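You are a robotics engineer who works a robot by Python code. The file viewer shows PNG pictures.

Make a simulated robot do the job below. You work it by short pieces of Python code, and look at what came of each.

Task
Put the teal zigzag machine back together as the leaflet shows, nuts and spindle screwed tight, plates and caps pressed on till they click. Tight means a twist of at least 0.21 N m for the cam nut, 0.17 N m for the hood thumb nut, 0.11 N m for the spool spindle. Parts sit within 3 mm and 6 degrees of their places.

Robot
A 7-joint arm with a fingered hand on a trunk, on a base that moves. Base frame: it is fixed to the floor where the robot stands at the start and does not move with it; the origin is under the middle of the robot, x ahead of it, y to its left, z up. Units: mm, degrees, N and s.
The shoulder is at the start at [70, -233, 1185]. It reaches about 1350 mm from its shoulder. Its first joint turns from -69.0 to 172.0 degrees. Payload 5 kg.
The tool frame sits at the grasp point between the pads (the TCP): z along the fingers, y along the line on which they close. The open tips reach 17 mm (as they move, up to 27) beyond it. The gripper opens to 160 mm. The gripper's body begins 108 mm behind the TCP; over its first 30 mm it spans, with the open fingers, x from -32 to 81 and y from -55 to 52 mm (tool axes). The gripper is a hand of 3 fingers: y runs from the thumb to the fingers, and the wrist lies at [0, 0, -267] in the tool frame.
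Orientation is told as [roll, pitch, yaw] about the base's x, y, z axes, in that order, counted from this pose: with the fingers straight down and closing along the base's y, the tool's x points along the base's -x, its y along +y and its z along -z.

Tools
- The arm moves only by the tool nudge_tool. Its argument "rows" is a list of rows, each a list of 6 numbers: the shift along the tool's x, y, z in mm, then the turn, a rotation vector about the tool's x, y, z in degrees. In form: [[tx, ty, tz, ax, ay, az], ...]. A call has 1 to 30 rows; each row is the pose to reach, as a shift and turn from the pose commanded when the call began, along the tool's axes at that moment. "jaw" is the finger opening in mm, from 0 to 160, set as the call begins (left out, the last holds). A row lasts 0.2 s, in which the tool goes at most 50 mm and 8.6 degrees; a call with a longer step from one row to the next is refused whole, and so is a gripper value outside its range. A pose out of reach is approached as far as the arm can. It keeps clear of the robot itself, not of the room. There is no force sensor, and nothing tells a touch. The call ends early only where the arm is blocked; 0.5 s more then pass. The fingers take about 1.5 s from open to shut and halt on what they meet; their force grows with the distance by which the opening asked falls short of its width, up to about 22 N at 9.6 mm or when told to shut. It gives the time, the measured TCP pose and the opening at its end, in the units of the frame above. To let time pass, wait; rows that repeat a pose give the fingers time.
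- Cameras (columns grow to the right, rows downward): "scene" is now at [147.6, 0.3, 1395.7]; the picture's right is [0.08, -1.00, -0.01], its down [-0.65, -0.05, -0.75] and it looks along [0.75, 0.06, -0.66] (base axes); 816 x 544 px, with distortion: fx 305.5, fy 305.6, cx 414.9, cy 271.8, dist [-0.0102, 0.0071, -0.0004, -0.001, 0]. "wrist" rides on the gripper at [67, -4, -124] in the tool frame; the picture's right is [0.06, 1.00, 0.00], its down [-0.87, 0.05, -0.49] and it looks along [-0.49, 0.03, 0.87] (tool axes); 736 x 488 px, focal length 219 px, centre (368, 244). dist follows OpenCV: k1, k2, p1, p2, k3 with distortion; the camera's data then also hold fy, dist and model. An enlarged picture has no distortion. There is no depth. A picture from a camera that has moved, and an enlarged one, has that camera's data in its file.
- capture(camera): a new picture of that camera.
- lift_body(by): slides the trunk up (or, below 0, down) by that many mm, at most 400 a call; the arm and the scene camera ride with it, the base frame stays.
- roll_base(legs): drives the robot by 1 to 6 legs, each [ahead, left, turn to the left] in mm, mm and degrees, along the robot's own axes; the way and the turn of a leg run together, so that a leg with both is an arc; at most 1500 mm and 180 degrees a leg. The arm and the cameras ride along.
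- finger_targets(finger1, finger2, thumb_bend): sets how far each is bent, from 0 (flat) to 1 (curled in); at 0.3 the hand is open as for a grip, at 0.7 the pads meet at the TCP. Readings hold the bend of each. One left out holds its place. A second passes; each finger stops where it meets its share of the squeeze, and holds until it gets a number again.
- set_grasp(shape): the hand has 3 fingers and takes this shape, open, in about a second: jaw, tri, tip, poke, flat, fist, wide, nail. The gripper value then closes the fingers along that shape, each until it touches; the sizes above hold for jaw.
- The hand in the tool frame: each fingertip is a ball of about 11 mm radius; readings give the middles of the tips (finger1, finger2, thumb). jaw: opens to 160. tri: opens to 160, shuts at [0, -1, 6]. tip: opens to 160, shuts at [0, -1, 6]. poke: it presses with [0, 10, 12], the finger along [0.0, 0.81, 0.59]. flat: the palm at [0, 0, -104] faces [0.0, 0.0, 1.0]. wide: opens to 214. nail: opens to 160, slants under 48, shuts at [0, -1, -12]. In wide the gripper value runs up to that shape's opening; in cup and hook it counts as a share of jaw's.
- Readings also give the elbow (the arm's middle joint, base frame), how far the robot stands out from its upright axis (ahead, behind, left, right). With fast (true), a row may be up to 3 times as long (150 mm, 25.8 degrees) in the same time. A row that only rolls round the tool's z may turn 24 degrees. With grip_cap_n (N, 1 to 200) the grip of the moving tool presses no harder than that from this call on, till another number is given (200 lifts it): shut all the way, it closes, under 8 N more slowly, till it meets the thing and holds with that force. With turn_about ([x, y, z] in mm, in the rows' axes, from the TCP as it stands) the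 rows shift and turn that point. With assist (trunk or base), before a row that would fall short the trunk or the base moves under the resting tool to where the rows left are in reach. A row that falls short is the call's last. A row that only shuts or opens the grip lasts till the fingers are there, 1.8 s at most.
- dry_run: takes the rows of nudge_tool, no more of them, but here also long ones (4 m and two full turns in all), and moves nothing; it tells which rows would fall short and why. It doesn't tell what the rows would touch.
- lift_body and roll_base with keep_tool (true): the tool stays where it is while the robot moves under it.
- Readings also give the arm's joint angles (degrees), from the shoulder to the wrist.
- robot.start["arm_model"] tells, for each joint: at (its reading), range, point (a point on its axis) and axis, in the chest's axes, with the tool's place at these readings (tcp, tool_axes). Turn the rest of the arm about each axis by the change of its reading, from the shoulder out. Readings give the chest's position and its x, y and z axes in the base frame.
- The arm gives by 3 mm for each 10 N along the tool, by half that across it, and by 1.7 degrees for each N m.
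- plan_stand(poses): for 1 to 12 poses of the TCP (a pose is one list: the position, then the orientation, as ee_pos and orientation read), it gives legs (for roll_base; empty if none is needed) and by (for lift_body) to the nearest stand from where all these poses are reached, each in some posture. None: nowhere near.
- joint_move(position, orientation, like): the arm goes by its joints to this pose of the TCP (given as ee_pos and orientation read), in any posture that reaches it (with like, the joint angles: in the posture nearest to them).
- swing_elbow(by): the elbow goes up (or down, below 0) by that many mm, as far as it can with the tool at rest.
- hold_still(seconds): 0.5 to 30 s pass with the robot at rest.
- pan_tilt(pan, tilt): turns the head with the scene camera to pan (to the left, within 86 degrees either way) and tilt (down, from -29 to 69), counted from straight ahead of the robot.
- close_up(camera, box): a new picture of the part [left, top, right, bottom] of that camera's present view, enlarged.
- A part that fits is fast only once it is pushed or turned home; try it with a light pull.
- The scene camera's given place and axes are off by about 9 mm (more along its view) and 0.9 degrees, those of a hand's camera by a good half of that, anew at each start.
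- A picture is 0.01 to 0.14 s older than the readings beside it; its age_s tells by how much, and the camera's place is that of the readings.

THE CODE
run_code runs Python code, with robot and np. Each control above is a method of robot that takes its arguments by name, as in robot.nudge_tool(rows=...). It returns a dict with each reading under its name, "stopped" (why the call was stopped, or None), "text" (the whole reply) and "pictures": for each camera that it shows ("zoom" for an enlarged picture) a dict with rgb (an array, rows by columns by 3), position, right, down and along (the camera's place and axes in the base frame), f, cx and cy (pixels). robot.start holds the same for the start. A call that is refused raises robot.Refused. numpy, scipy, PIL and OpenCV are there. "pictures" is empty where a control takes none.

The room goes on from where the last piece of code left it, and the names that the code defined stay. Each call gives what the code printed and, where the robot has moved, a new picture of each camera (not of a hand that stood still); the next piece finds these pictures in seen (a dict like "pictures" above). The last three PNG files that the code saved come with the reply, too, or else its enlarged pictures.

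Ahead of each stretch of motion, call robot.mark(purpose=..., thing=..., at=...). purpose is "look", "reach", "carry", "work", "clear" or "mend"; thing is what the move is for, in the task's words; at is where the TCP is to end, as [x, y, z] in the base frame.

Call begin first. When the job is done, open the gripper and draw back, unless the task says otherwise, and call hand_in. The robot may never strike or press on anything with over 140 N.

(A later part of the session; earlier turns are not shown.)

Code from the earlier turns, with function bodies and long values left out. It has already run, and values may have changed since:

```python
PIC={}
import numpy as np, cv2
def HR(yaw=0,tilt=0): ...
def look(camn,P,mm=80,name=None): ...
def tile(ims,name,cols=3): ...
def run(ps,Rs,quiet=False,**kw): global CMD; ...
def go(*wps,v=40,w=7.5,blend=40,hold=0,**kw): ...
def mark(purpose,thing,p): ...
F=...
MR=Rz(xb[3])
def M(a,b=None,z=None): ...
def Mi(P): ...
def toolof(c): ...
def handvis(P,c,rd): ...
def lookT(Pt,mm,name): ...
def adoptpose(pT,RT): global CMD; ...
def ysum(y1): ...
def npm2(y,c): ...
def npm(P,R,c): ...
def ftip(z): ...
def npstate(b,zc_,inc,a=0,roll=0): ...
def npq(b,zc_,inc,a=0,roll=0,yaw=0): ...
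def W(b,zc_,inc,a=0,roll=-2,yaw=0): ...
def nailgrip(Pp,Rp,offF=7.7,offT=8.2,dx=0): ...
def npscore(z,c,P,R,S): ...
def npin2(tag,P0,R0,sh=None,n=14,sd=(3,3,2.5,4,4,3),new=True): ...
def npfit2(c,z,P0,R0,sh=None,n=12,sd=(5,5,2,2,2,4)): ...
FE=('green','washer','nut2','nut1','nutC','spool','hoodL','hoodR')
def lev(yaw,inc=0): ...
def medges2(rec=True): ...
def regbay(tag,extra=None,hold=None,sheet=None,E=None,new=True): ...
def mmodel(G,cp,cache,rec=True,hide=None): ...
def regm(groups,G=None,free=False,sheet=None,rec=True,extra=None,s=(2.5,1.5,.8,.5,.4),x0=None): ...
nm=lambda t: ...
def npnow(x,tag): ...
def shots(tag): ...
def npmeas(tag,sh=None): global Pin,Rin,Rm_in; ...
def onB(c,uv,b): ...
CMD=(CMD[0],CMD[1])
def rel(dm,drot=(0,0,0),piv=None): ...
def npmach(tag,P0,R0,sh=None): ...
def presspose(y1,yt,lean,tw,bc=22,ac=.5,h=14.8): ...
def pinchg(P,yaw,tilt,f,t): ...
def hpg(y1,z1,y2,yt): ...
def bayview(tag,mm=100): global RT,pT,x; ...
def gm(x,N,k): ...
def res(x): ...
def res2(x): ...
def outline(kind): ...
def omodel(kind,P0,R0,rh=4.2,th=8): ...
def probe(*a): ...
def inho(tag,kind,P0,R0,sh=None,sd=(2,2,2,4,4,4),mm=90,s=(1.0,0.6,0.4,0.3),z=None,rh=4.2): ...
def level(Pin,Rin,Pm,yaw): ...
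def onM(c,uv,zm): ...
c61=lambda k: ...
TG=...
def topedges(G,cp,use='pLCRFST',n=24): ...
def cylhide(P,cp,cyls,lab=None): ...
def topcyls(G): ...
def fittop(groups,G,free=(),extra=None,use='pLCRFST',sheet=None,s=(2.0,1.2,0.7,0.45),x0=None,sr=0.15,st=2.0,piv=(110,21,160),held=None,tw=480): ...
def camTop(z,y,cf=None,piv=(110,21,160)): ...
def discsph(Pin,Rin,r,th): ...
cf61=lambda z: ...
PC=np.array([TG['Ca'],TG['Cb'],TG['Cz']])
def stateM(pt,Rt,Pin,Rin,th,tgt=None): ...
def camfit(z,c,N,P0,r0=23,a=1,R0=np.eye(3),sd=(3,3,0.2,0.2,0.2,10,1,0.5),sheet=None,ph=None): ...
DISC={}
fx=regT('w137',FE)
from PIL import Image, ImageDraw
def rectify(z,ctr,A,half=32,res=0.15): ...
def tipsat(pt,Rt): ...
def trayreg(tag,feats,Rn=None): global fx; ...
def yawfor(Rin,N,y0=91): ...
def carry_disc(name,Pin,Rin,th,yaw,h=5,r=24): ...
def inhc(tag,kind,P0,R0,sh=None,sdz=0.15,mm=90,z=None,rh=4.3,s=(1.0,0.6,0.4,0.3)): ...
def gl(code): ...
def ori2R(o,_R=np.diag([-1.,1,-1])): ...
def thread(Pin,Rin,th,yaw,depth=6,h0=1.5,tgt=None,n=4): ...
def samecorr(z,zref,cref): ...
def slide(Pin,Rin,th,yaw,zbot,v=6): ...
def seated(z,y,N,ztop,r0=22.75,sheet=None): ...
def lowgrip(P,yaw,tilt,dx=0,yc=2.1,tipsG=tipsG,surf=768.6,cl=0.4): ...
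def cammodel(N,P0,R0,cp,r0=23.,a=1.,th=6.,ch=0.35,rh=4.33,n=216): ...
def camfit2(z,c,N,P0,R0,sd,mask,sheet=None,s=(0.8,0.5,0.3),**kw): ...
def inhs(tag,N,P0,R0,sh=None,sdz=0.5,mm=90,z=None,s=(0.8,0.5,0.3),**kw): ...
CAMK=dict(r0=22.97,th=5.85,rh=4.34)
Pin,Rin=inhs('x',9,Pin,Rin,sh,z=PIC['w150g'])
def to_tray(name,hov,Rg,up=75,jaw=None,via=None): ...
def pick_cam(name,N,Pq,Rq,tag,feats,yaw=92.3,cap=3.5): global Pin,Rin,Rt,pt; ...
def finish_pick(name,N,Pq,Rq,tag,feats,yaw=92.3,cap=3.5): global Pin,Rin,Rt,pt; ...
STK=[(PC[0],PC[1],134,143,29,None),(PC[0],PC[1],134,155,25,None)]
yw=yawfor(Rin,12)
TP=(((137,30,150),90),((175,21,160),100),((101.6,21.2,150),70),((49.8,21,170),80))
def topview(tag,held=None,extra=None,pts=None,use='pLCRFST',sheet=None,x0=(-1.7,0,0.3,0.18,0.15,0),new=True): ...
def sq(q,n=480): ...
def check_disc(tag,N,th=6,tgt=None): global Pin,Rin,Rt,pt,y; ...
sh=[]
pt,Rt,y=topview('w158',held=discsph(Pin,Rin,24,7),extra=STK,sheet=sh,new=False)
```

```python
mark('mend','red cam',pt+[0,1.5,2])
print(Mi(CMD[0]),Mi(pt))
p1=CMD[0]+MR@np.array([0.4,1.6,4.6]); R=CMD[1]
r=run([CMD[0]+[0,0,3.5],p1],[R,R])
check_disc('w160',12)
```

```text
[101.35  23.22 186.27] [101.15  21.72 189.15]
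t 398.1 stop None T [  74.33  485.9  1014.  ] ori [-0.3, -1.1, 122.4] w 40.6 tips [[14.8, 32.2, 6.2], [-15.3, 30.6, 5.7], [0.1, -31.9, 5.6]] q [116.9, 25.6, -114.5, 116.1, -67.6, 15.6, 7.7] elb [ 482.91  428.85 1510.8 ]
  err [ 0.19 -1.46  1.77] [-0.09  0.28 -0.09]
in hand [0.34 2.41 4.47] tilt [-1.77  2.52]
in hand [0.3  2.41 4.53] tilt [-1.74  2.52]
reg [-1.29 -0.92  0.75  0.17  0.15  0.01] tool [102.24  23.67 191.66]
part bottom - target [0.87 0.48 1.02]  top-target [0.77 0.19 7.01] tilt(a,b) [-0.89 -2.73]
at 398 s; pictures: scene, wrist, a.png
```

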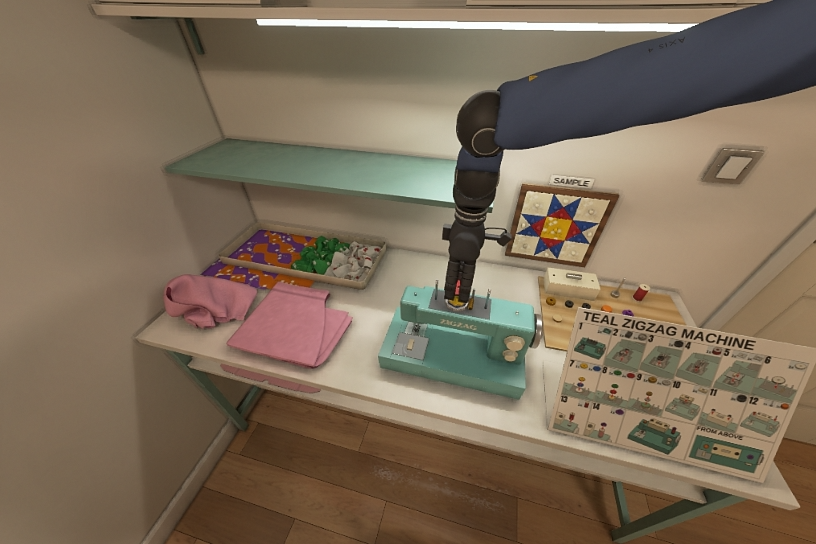

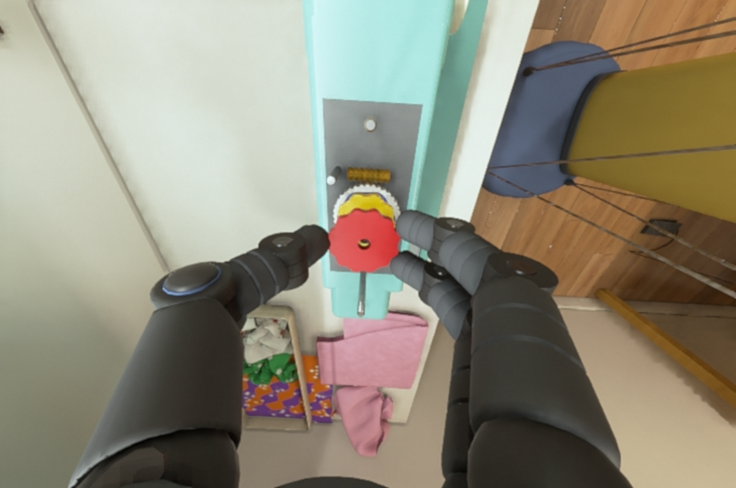

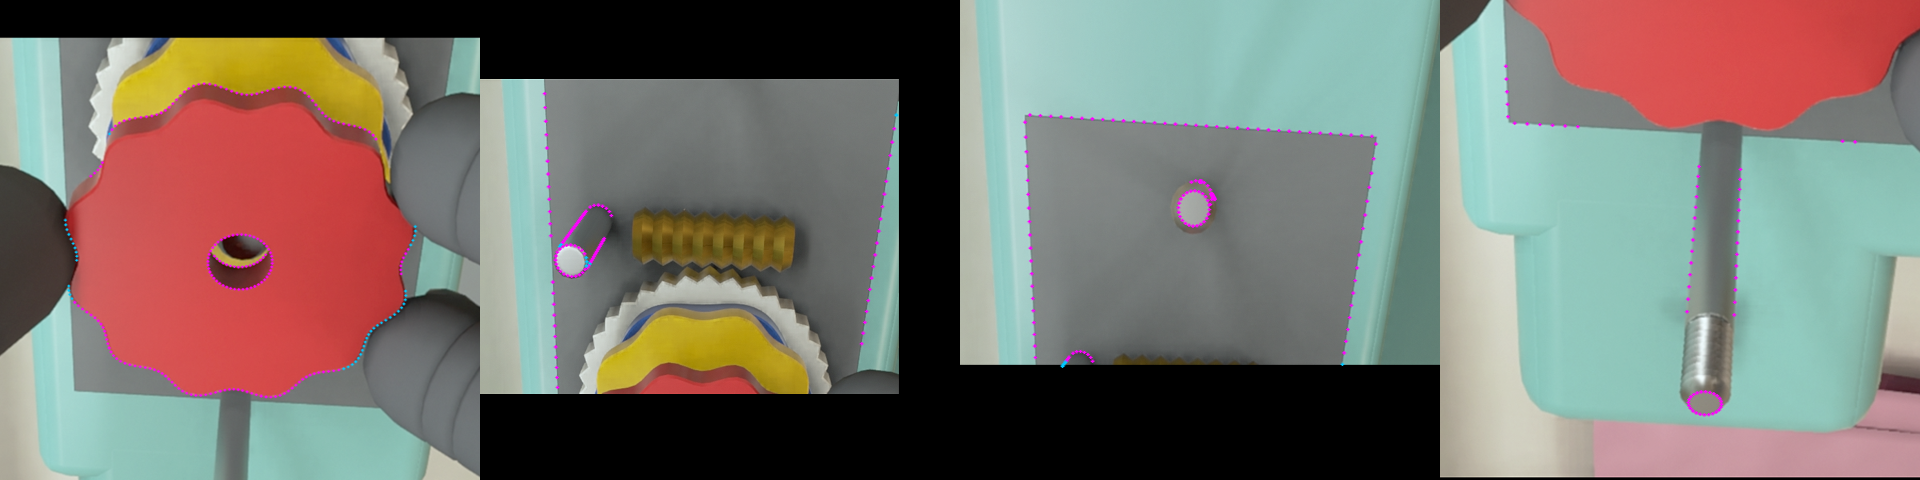

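```python
def nudgeM(d,n=1,first=None,**kw):
    p0,R=CMD; ps=[]
    if first is not None: p0=p0+MR@np.array(first,float); ps.append(p0)
    ps+=[p0+MR@np.array(d,float)*k/n for k in range(1,n+1)]
    return run(ps,[R]*len(ps),**kw)
adoptpose(pt,Rt); Pf=Pin.copy()
mark('carry','red cam',M([PC[0],PC[1],166]))
r=nudgeM([0,0,-4.5],3,first=[-0.65,-0.3,-0.3])
check_disc('w161',12)
```

```text
t 399.2 stop None T [  73.57  486.01 1008.7 ] ori [-0.3, -1.1, 122.4] w 40.6 tips [[14.8, 32.2, 6.2], [-15.3, 30.6, 5.7], [0.1, -31.9, 5.6]] q [116.5, 25.5, -114.6, 116.1, -67.5, 15.2, 7.8] elb [ 484.77  430.52 1508.9 ]
  err [-0.42  0.1   0.48] [0.08 0.23 0.07]
in hand [0.37 2.41 4.38] tilt [-1.92  2.51]
in hand [0.35 2.42 4.42] tilt [-1.84  2.5 ]
reg [-2.52 -0.49  0.81  0.31  0.26  0.01] tool [101.63  23.41 187.11]
part bottom - target [ 0.33  0.2  -3.42]  top-target [ 0.22 -0.08  2.58] tilt(a,b) [-1.07 -2.63]
at 399 s; pictures: scene, wrist, a.png
```

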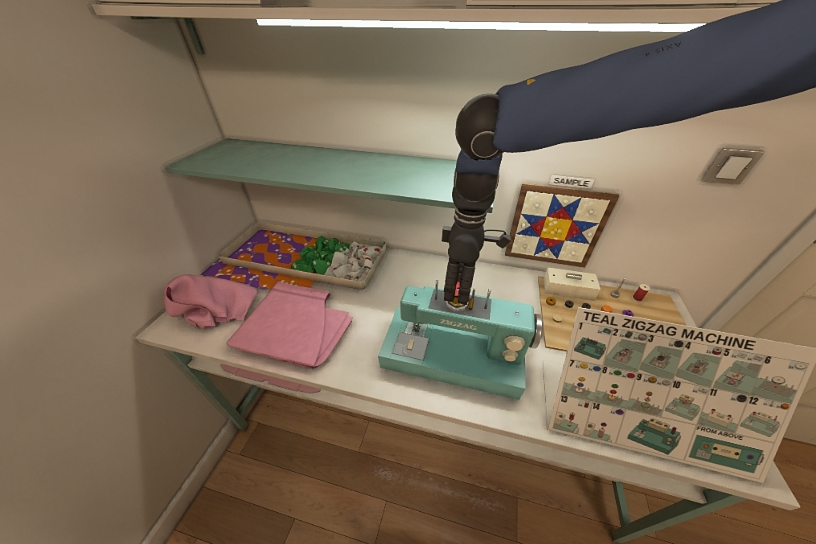

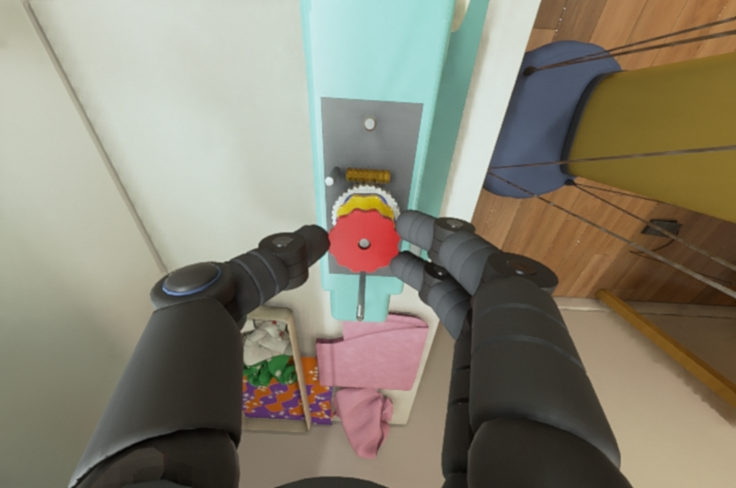

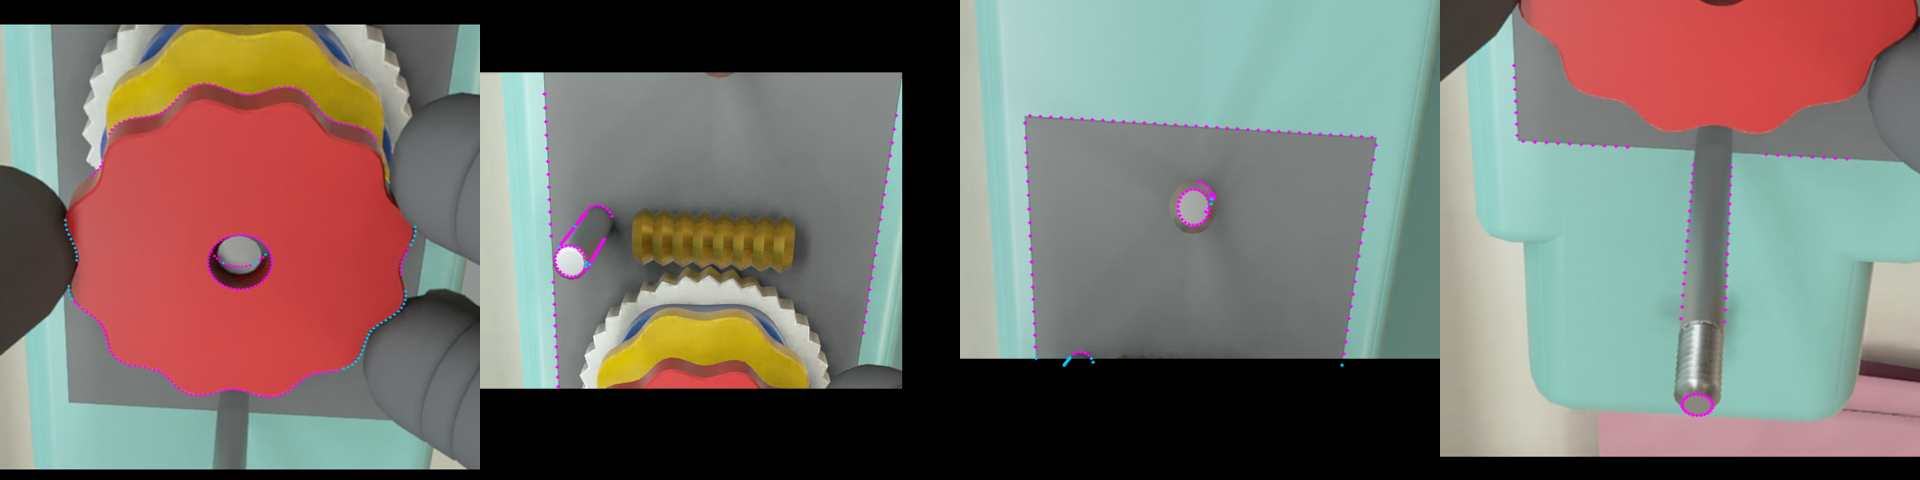

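```python
adoptpose(pt,Rt)
r=nudgeM([-0.25,-0.1,-21.2],7)
zq=lookT([0,2,8],100,'w162g')
mark('clear','red cam',CMD[0]+[0,0,70])
r=nudgeM([0,0,0.3],2,jaw=53)
STK=[(PC[0],PC[1],134,143,29,None),(PC[0],PC[1],134,161,25,None)]
pt,Rt,y=topview('w163',extra=STK)
z=lookT([0,2,8],100,'w163g'); sh=[]; seated(z,y,12,159.5,sheet=sh)
tile([zq['rgb'],z['rgb']],'a.png',cols=2)
```

```text
t 401.1 stop None T [ 73.36 483.56 988.  ] ori [-0.5, -0.9, 122.4] w 40.6 tips [[14.8, 32.2, 6.2], [-15.3, 30.6, 5.7], [0.1, -31.9, 5.6]] q [115.2, 25.2, -115.7, 116.0, -66.4, 13.4, 7.9] elb [ 478.49  436.73 1499.  ]
  err [-0.43 -2.28  0.73] [0.37 0.12 0.04]
t 402.4 stop None T [ 73.83 485.85 988.3 ] ori [-0.3, -1.1, 122.4] w 51.4 tips [[15.2, 36.7, 6.5], [-15.7, 36.8, 5.8], [-0.1, -38.2, 3.9]] q [115.3, 25.2, -115.7, 116.1, -66.4, 13.5, 7.9] elb [ 478.57  435.16 1500.1 ]
  err [0.04 0.01 0.73] [0.16 0.32 0.04]
reg [-1.46 -0.73  0.53  0.2   0.17 -0.11] tool [101.65  23.33 166.29]
P [ 74.08 483.53 980.26] tilt [0.34 0.01] lobe at -13.8 r0,a 23.0 0.96
seat [101.63  20.99 158.91] turn off 0.2
at 402 s; pictures: scene, wrist, a.png
```

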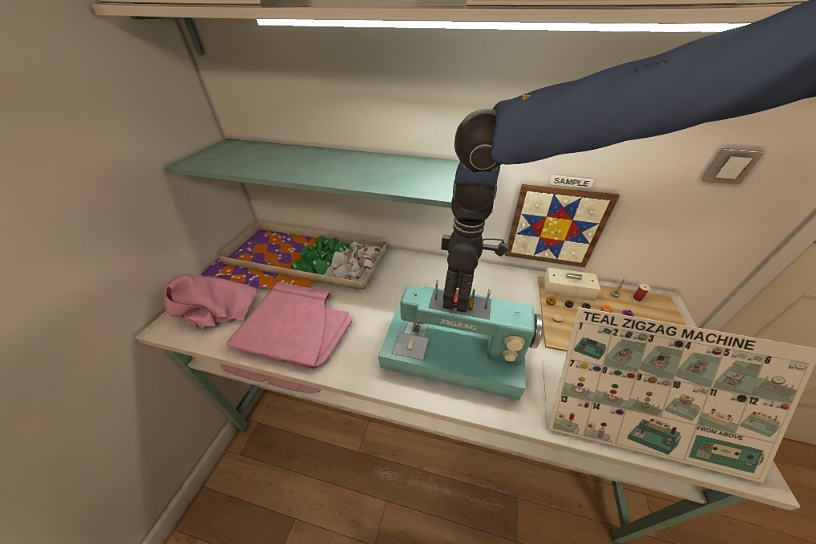

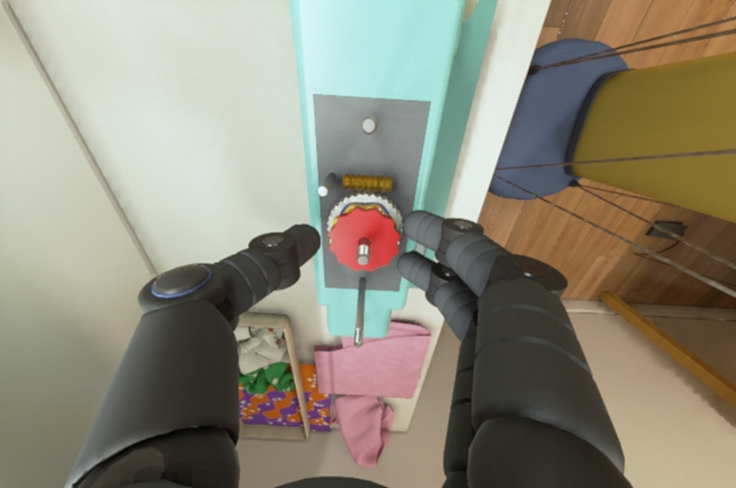

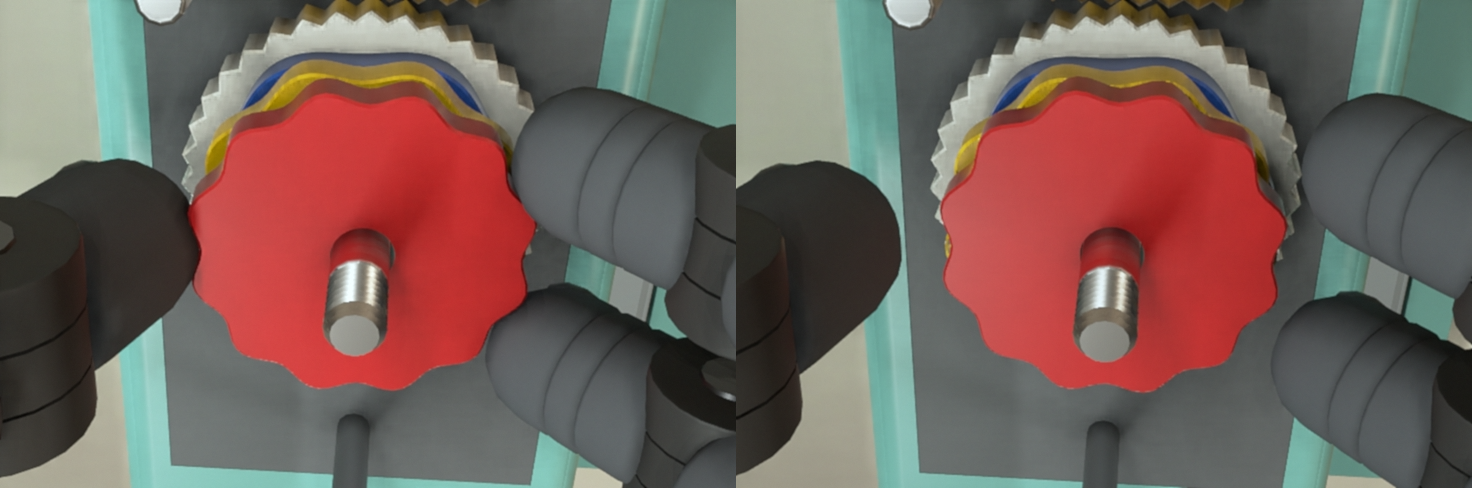

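```python
adoptpose(pt,Rt)
Rg=HR(92.3,0)
r=to_tray('green cam',[519,682.5,810],Rg)
pt,Rt=trayreg('w164',FE+('purple',),Rg)
sh=[]; z=look('wrist',F['green'][0],75,'w164r')
Pq,Rq,x=camfit2(z,fx(z),18,DISC['green'][0],DISC['green'][1],(2,2,0.3,0.3,0.3,4,0.02,0.02,0.05),lambda P,c:handvis(P,c,z['rd']),sh,s=(1.5,0.8,0.5,0.3),**CAMK); print(Pq,DISC['green'][0])
tile(sh,'a.png',cols=1)
```

```text
every row is in reach
fingertips at the last pose, as now bent (base frame): [[831.0, -116.0, 803.0], [814.0, -91.0, 805.0], [885.0, -62.0, 806.0]]
[(21.6, 'thtip', 'foll', 1), (22.6, 'f1tip', 'postC', 1), (24.4, 'f1tip', 'tray', 19)]
176.962743024032 [ 108.   52. -136.   89.  -58.   12.  -46.]
t 406.7 stop None T [518.87 684.63 810.4 ] ori [-0.3, 0.0, 124.0] w 51.7 tips [[15.2, 36.7, 6.5], [-15.7, 36.8, 5.8], [-0.1, -38.2, 3.9]] q [102.2, 54.5, -124.7, 88.9, -65.1, 6.9, -48.6] elb [ 730.91  344.73 1345.2 ]
  err [-0.13  2.13  0.4 ] [0.3  0.01 0.1 ]
regT [ 2.73  1.07  0.12  0.13 -0.2   0.03] [('green', 0.5), ('nut1', 0.5), ('nutC', 1.1), ('hoodR', 1.0)]
tool [520.76 683.17 810.07] [ 0.5  -0.08  0.01]
[518.92 681.05 780.87] [518.89 681.1  781.15]
at 407 s; pictures: scene, wrist, a.png
```

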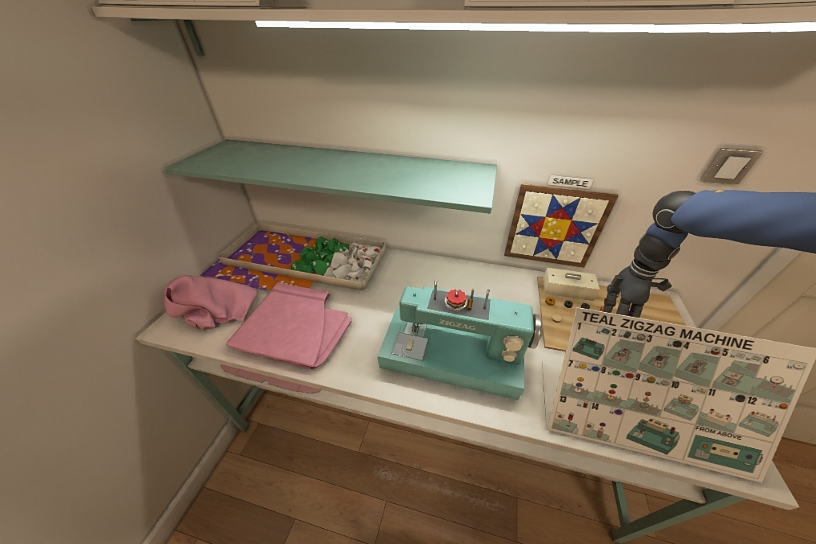

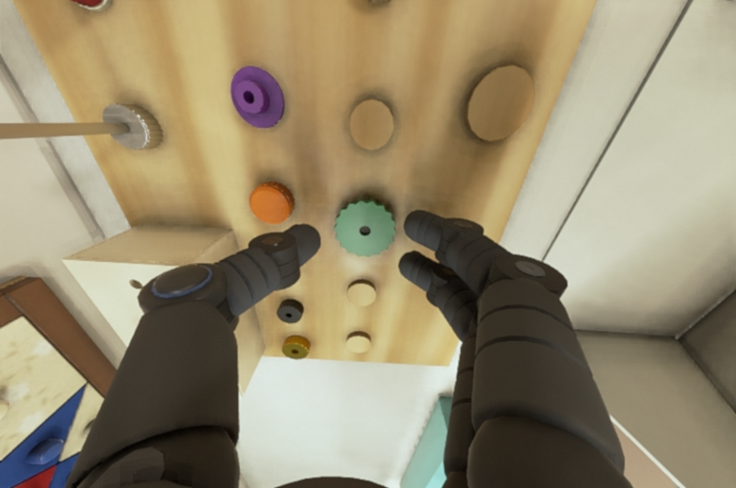

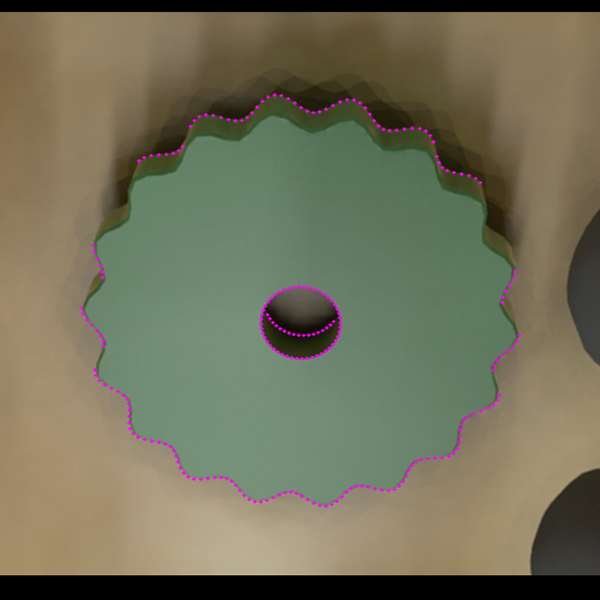

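```python
CAMS={}
def keep(tag,P,mm):
    z=look('wrist',np.array(P,float),mm,tag); CAMS[tag]=fx(z); return z
ims=[keep('w164_sp',[572,836,785],70)['rgb'],keep('w164_sp2',[572,836,825],70)['rgb'],keep('w164_pu',[596,755,775],55)['rgb'],keep('w164_or',[531,752,776],50)['rgb']]
tile(ims,'b.png',cols=2)
tg,Rg=lowgrip(Pq,92.3,0,dx=0,yc=2.2,cl=0.3)
adoptpose(pt,Rt); mark('reach','green cam',tg)
r=go((tg,Rt),v=10)
pt,Rt=trayreg('w165',FE,Rg); print('off',pt-tg)
finish_pick('green cam',18,Pq,Rq,'w166',FE)
```

```text
t 407.7 stop None T [515.4  683.95 787.7 ] ori [-0.3, -0.1, 124.0] w 51.7 tips [[15.2, 36.7, 6.5], [-15.7, 36.8, 5.8], [-0.1, -38.2, 3.9]] q [100.2, 53.9, -124.5, 88.1, -63.5, 6.2, -48.5] elb [ 722.97  349.96 1335.2 ]
  err [-3.43  0.74  0.5 ] [-0.21  0.19  0.09]
regT [ 1.69  0.38  0.25  0.1  -0.15  0.  ] [('green', 0.4), ('nut1', 0.5), ('nutC', 0.8), ('hoodR', 0.7)]
tool [516.89 683.84 787.43] [ 0.14 -0.07  0.  ]
off [-1.94  0.63  0.23]
t 408.3 stop None T [517.4  683.19 787.6 ] ori [-0.4, -0.1, 124.0] w 51.7 tips [[15.2, 36.7, 6.5], [-15.7, 36.8, 5.8], [-0.1, -38.2, 3.9]] q [100.2, 54.1, -124.5, 88.2, -63.5, 6.1, -48.6] elb [ 725.91  348.63 1331.3 ]
  err [-1.43 -0.02  0.4 ] [0.05 0.1  0.1 ]
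regT [ 2.27 -0.24  0.11  0.08 -0.16  0.01] [('green', 0.4), ('nut1', 0.3), ('nutC', 0.8), ('hoodR', 0.6)]
tool [518.58 682.6  787.1 ] [ 0.22 -0.06 -0.02]
off [-0.25 -0.61 -0.1 ]
t 409.4 stop None T [518.96 683.05 787.5 ] ori [-0.4, -0.1, 124.0] w 41.5 tips [[15.2, 32.4, 6.3], [-15.3, 31.8, 5.6], [0.2, -30.9, 5.3]] q [100.2, 54.2, -124.5, 88.2, -63.5, 6.1, -48.7] elb [ 727.67  348.25 1334.2 ]
  err [ 0.13 -0.15  0.3 ] [-0.17  0.16  0.12]
regT [ 2.38  0.28 -0.35  0.06 -0.16  0.04] [('nut1', 0.2), ('nutC', 0.8), ('hoodR', 0.4)]
tool [519.54 682.9  787.03] [ 0.21 -0.07 -0.  ]
[-0.71  1.89  6.14]
in hand [-0.38  2.75  5.83] tilt [-0.09  0.33]
in hand [-0.34  2.75  5.76] tilt [-0.13  0.33]
[-0.01  0.06  0.76]
at 409 s; pictures: scene, wrist, b.png, a.png
```

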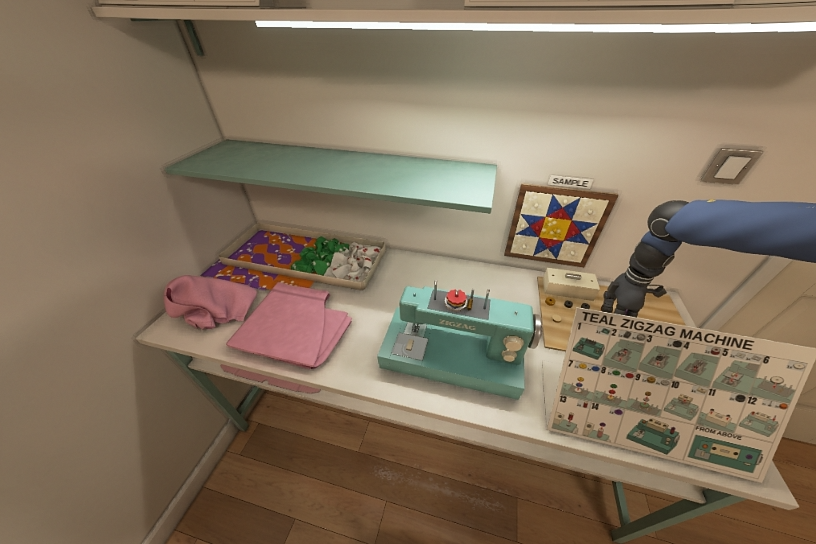

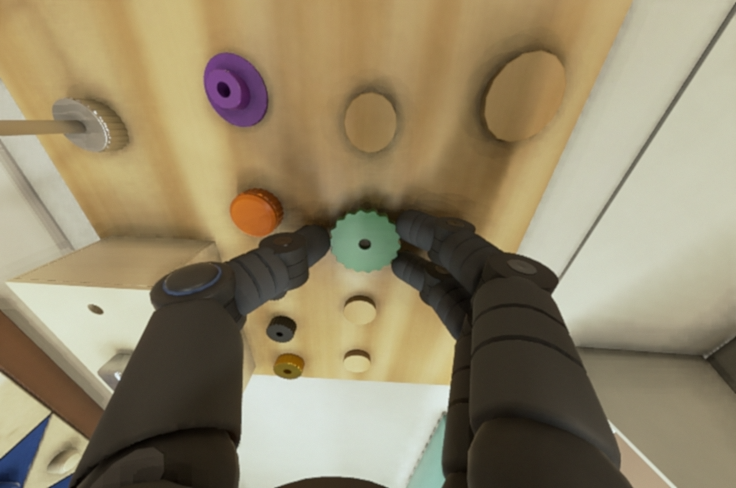

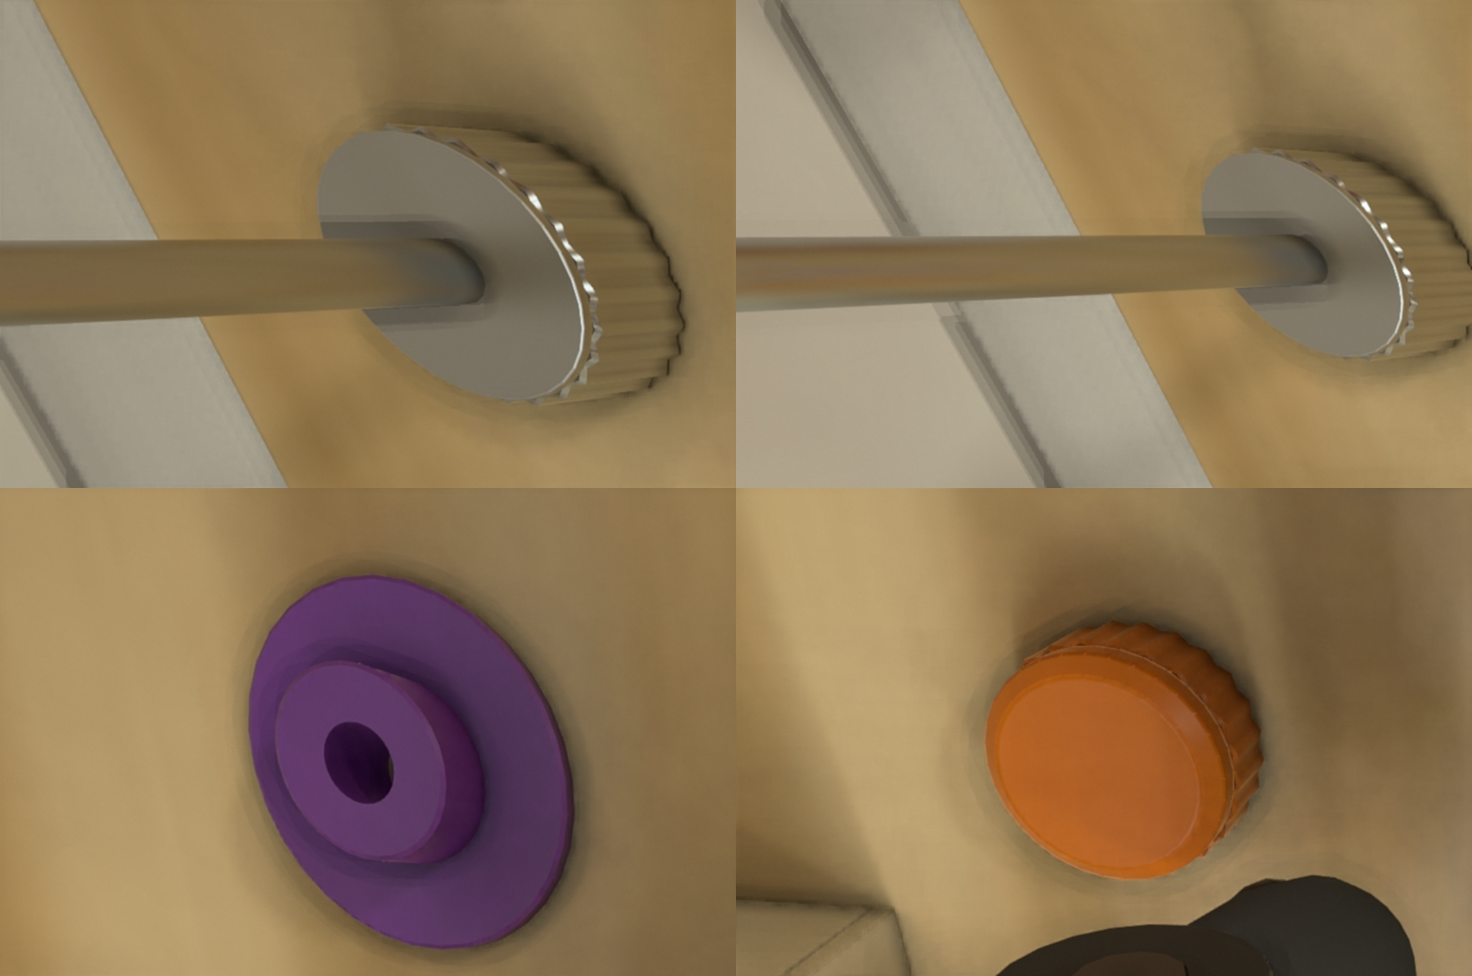

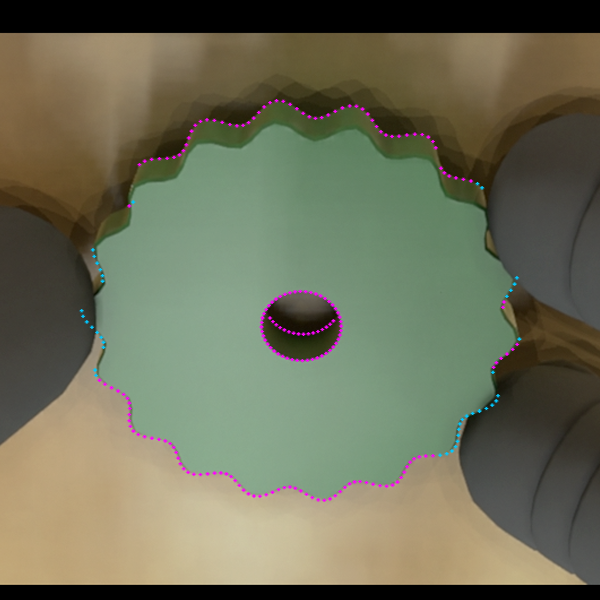

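```python
FE=('washer','nut2','nut1','nutC','spool','hoodL','hoodR')
yw=yawfor(Rin,18); print(yw)
r=carry_disc('green cam',Pin,Rin,6,yw,h=4.5)
check_disc('w167',18)
```

```text
91.61240336516991
every row is in reach
fingertips at the last pose, as now bent (base frame): [[436.0, 162.0, 1016.0], [419.0, 188.0, 1016.0], [480.0, 209.0, 1016.0]]
[(34.8, 'f1tip', 'postR', 14), (39.5, 'f2tip', 'postC', 15), (48.0, 'f2tip', 'tray', 1)]
166.31376575107194 [ 111.   27. -107.  114.  -76.   14.    5.]
part over postR by 40.74559156824438
t 413.7 stop None T [  73.43  487.51 1022.1 ] ori [0.8, -0.5, 123.3] w 40.3 tips [[15.2, 32.4, 6.3], [-15.3, 31.8, 5.6], [0.2, -30.9, 5.3]] q [117.5, 25.1, -114.7, 114.9, -68.0, 17.7, 6.1] elb [ 478.04  425.51 1515.6 ]
  err [-0.98  1.09  4.39] [-0.48  0.35  0.09]
in hand [-0.61  2.71  5.99] tilt [-0.55 -0.62]
in hand [-0.6   2.71  5.95] tilt [-0.6  -0.62]
reg [-2.34 -1.6   1.6   0.22  0.23  0.04] tool [101.2   26.32 199.46]
part bottom - target [-1.05  2.27  7.45]  top-target [-1.08  2.43 13.44] tilt(a,b) [-0.32  1.48]
at 414 s; pictures: scene, wrist, a.png
```

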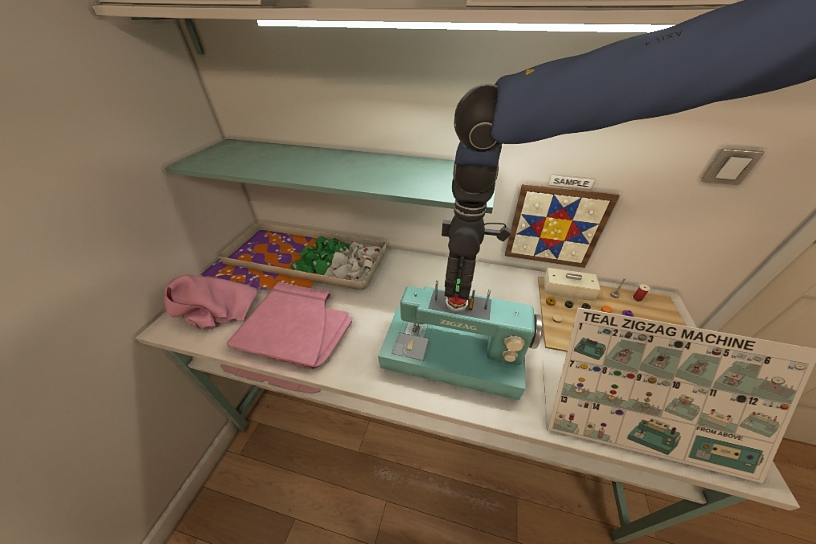

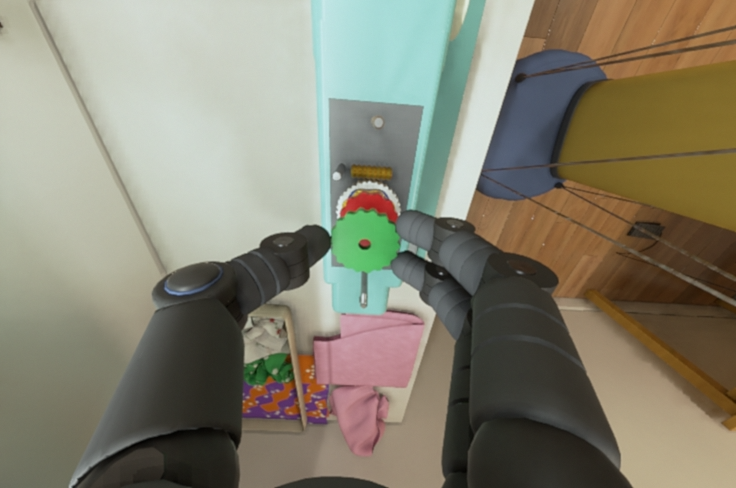

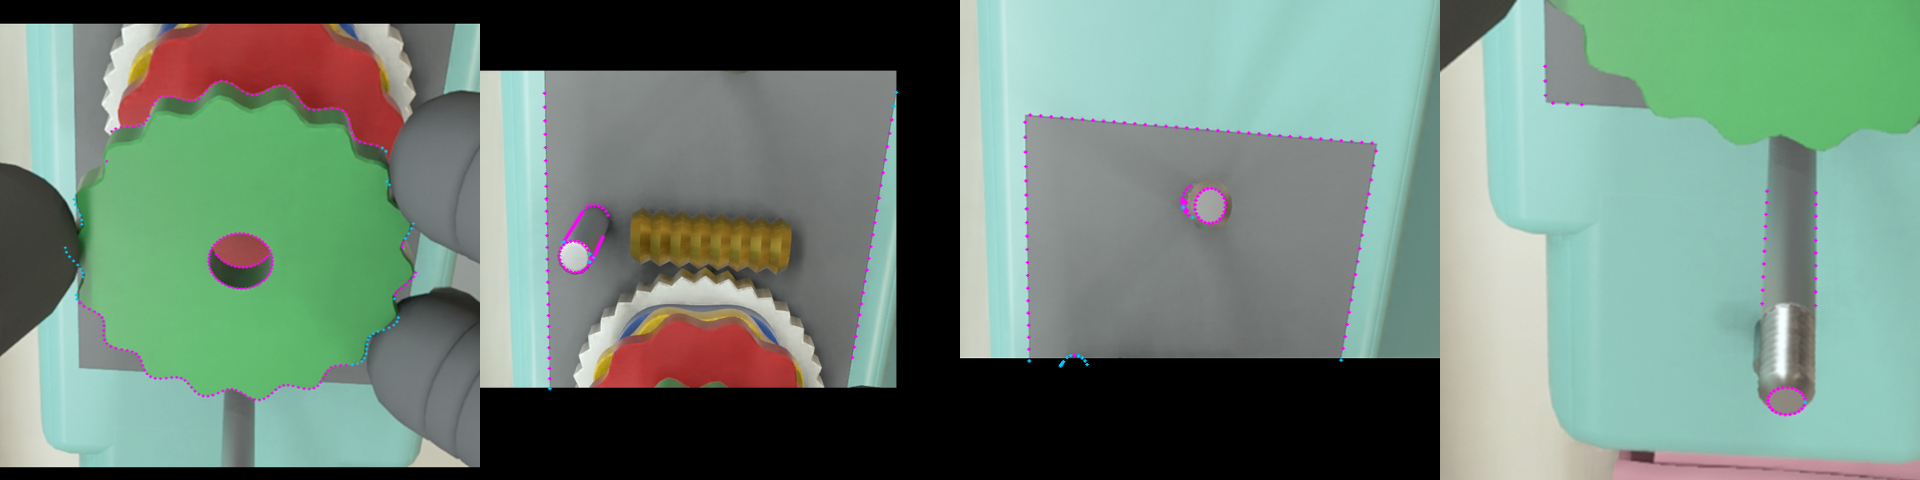

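```python
adoptpose(pt,Rt)
r=nudgeM([1.05,-2.3,-6.3],2)
top,bot,n=check_disc('w168',18); e=bot-PC
if np.hypot(e[0],e[1])<1.3:
    adoptpose(pt,Rt)
    r=nudgeM([0,0,-(e[2]+4.0)],3,first=[-0.7*e[0],-0.7*e[1],-0.2])
    check_disc('w169',18)
```

```text
t 414.3 stop None T [  73.77  486.71 1016.2 ] ori [0.8, -0.6, 123.3] w 40.3 tips [[15.2, 32.4, 6.3], [-15.3, 31.8, 5.6], [0.2, -30.9, 5.3]] q [117.0, 25.2, -114.8, 115.2, -67.8, 17.1, 6.3] elb [ 480.93  429.25 1515.6 ]
  err [-0.88  0.14  1.68] [0.05 0.31 0.08]
in hand [-0.6   2.73  6.  ] tilt [-0.43 -0.51]
in hand [-0.61  2.73  6.02] tilt [-0.41 -0.48]
reg [-2.38 -1.21  0.09  0.17  0.04 -0.02] tool [102.37  23.85 193.76]
part bottom - target [ 0.08 -0.2   1.68]  top-target [ 0.07 -0.06  7.68] tilt(a,b) [-0.08  1.33]
t 415.4 stop None T [  74.58  485.74 1011.8 ] ori [0.8, -0.6, 123.3] w 40.3 tips [[15.2, 32.4, 6.3], [-15.3, 31.8, 5.6], [0.2, -30.9, 5.3]] q [116.6, 25.2, -115.0, 115.2, -67.6, 16.6, 6.2] elb [ 478.04  430.67 1512.9 ]
  err [-0.13 -0.79  2.56] [0.05 0.25 0.09]
in hand [-0.49  2.73  5.83] tilt [-0.61 -0.55]
in hand [-0.48  2.74  5.79] tilt [-0.63 -0.63]
reg [-1.47  0.   -0.19  0.19  0.17  0.01] tool [102.88  23.98 187.96]
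part bottom - target [ 0.74 -0.09 -3.89]  top-target [0.71 0.07 2.11] tilt(a,b) [-0.31  1.5 ]
at 415 s; pictures: scene, wrist, a.png
```

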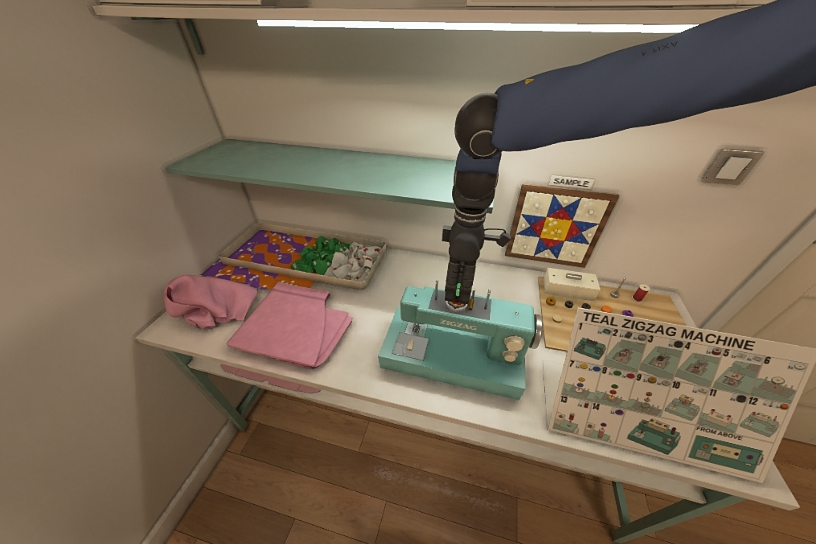

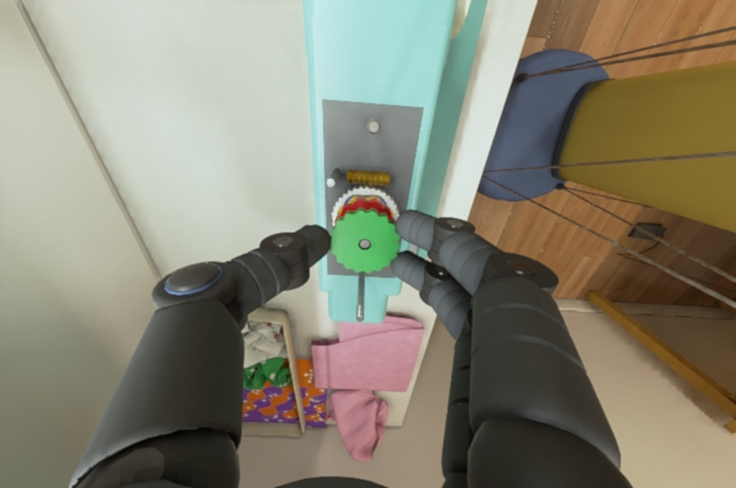

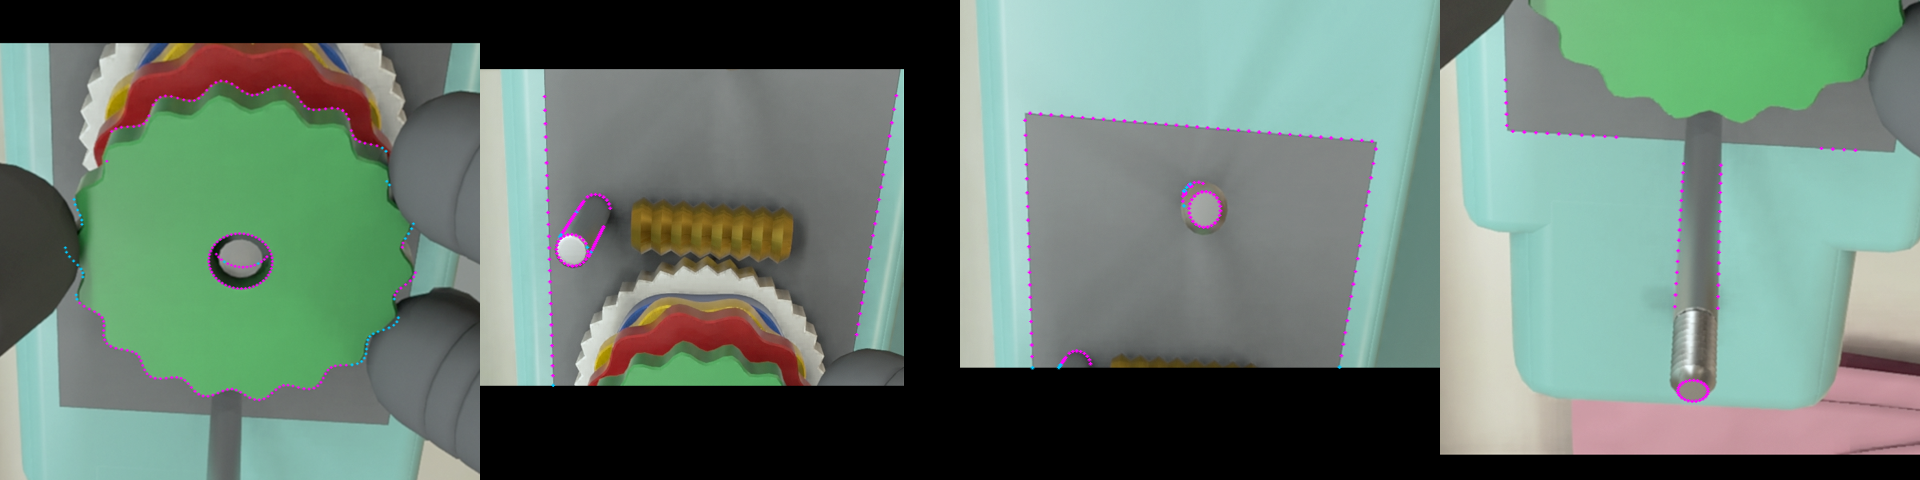

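```python
adoptpose(pt,Rt)
r=nudgeM([0,0,-15.0],5,first=[-0.55,0,-0.5])
zq=lookT([0,2,8],100,'w170g')
mark('clear','green cam',CMD[0]+[0,0,70])
r=nudgeM([0,0,0.3],2,jaw=53)
STK=[(PC[0],PC[1],134,143,29,None),(PC[0],PC[1],134,167,25,None)]
pt,Rt,y=topview('w171',extra=STK)
z=lookT([0,2,8],100,'w171g'); sh=[]; seated(z,y,18,165.3,sheet=sh)
print([k for k in PIC if 'washer' in k][-8:])
tile([zq['rgb'],z['rgb'],PIC['w127_washer']['rgb'],PIC['w130_washer']['rgb']],'a.png',cols=2)
```

```text
t 416.9 stop None T [ 75.32 487.52 993.7 ] ori [0.8, -0.5, 123.3] w 40.3 tips [[15.2, 32.4, 6.3], [-15.3, 31.8, 5.6], [0.2, -30.9, 5.3]] q [115.4, 25.0, -115.3, 115.1, -67.2, 15.3, 6.3] elb [ 474.43  437.59 1501.8 ]
  err [ 0.6   0.99 -0.12] [0.07 0.16 0.08]
t 418.3 stop None T [ 75.43 487.69 993.5 ] ori [0.8, -0.6, 123.3] w 51.6 tips [[15.1, 36.8, 6.7], [-15.0, 37.9, 6.2], [0.5, -37.9, 4.9]] q [115.4, 25.0, -115.3, 115.1, -67.2, 15.2, 6.2] elb [ 477.4   431.53 1504.1 ]
  err [ 0.7   1.16 -0.62] [0.07 0.26 0.08]
reg [-1.92 -0.12 -0.42  0.14  0.21  0.01] tool [102.22  24.41 172.55]
P [ 73.59 483.89 986.48] tilt [0.77 0.29] lobe at 10.6 r0,a 22.86 0.9
seat [101.15  21.36 165.13] turn off -0.4
['w101_washer', 'w102_washer', 'w104_washer', 'w106_washer', 'w127_washer', 'w128_washer', 'w129_washer', 'w130_washer']
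at 418 s; pictures: scene, wrist, a.png
```

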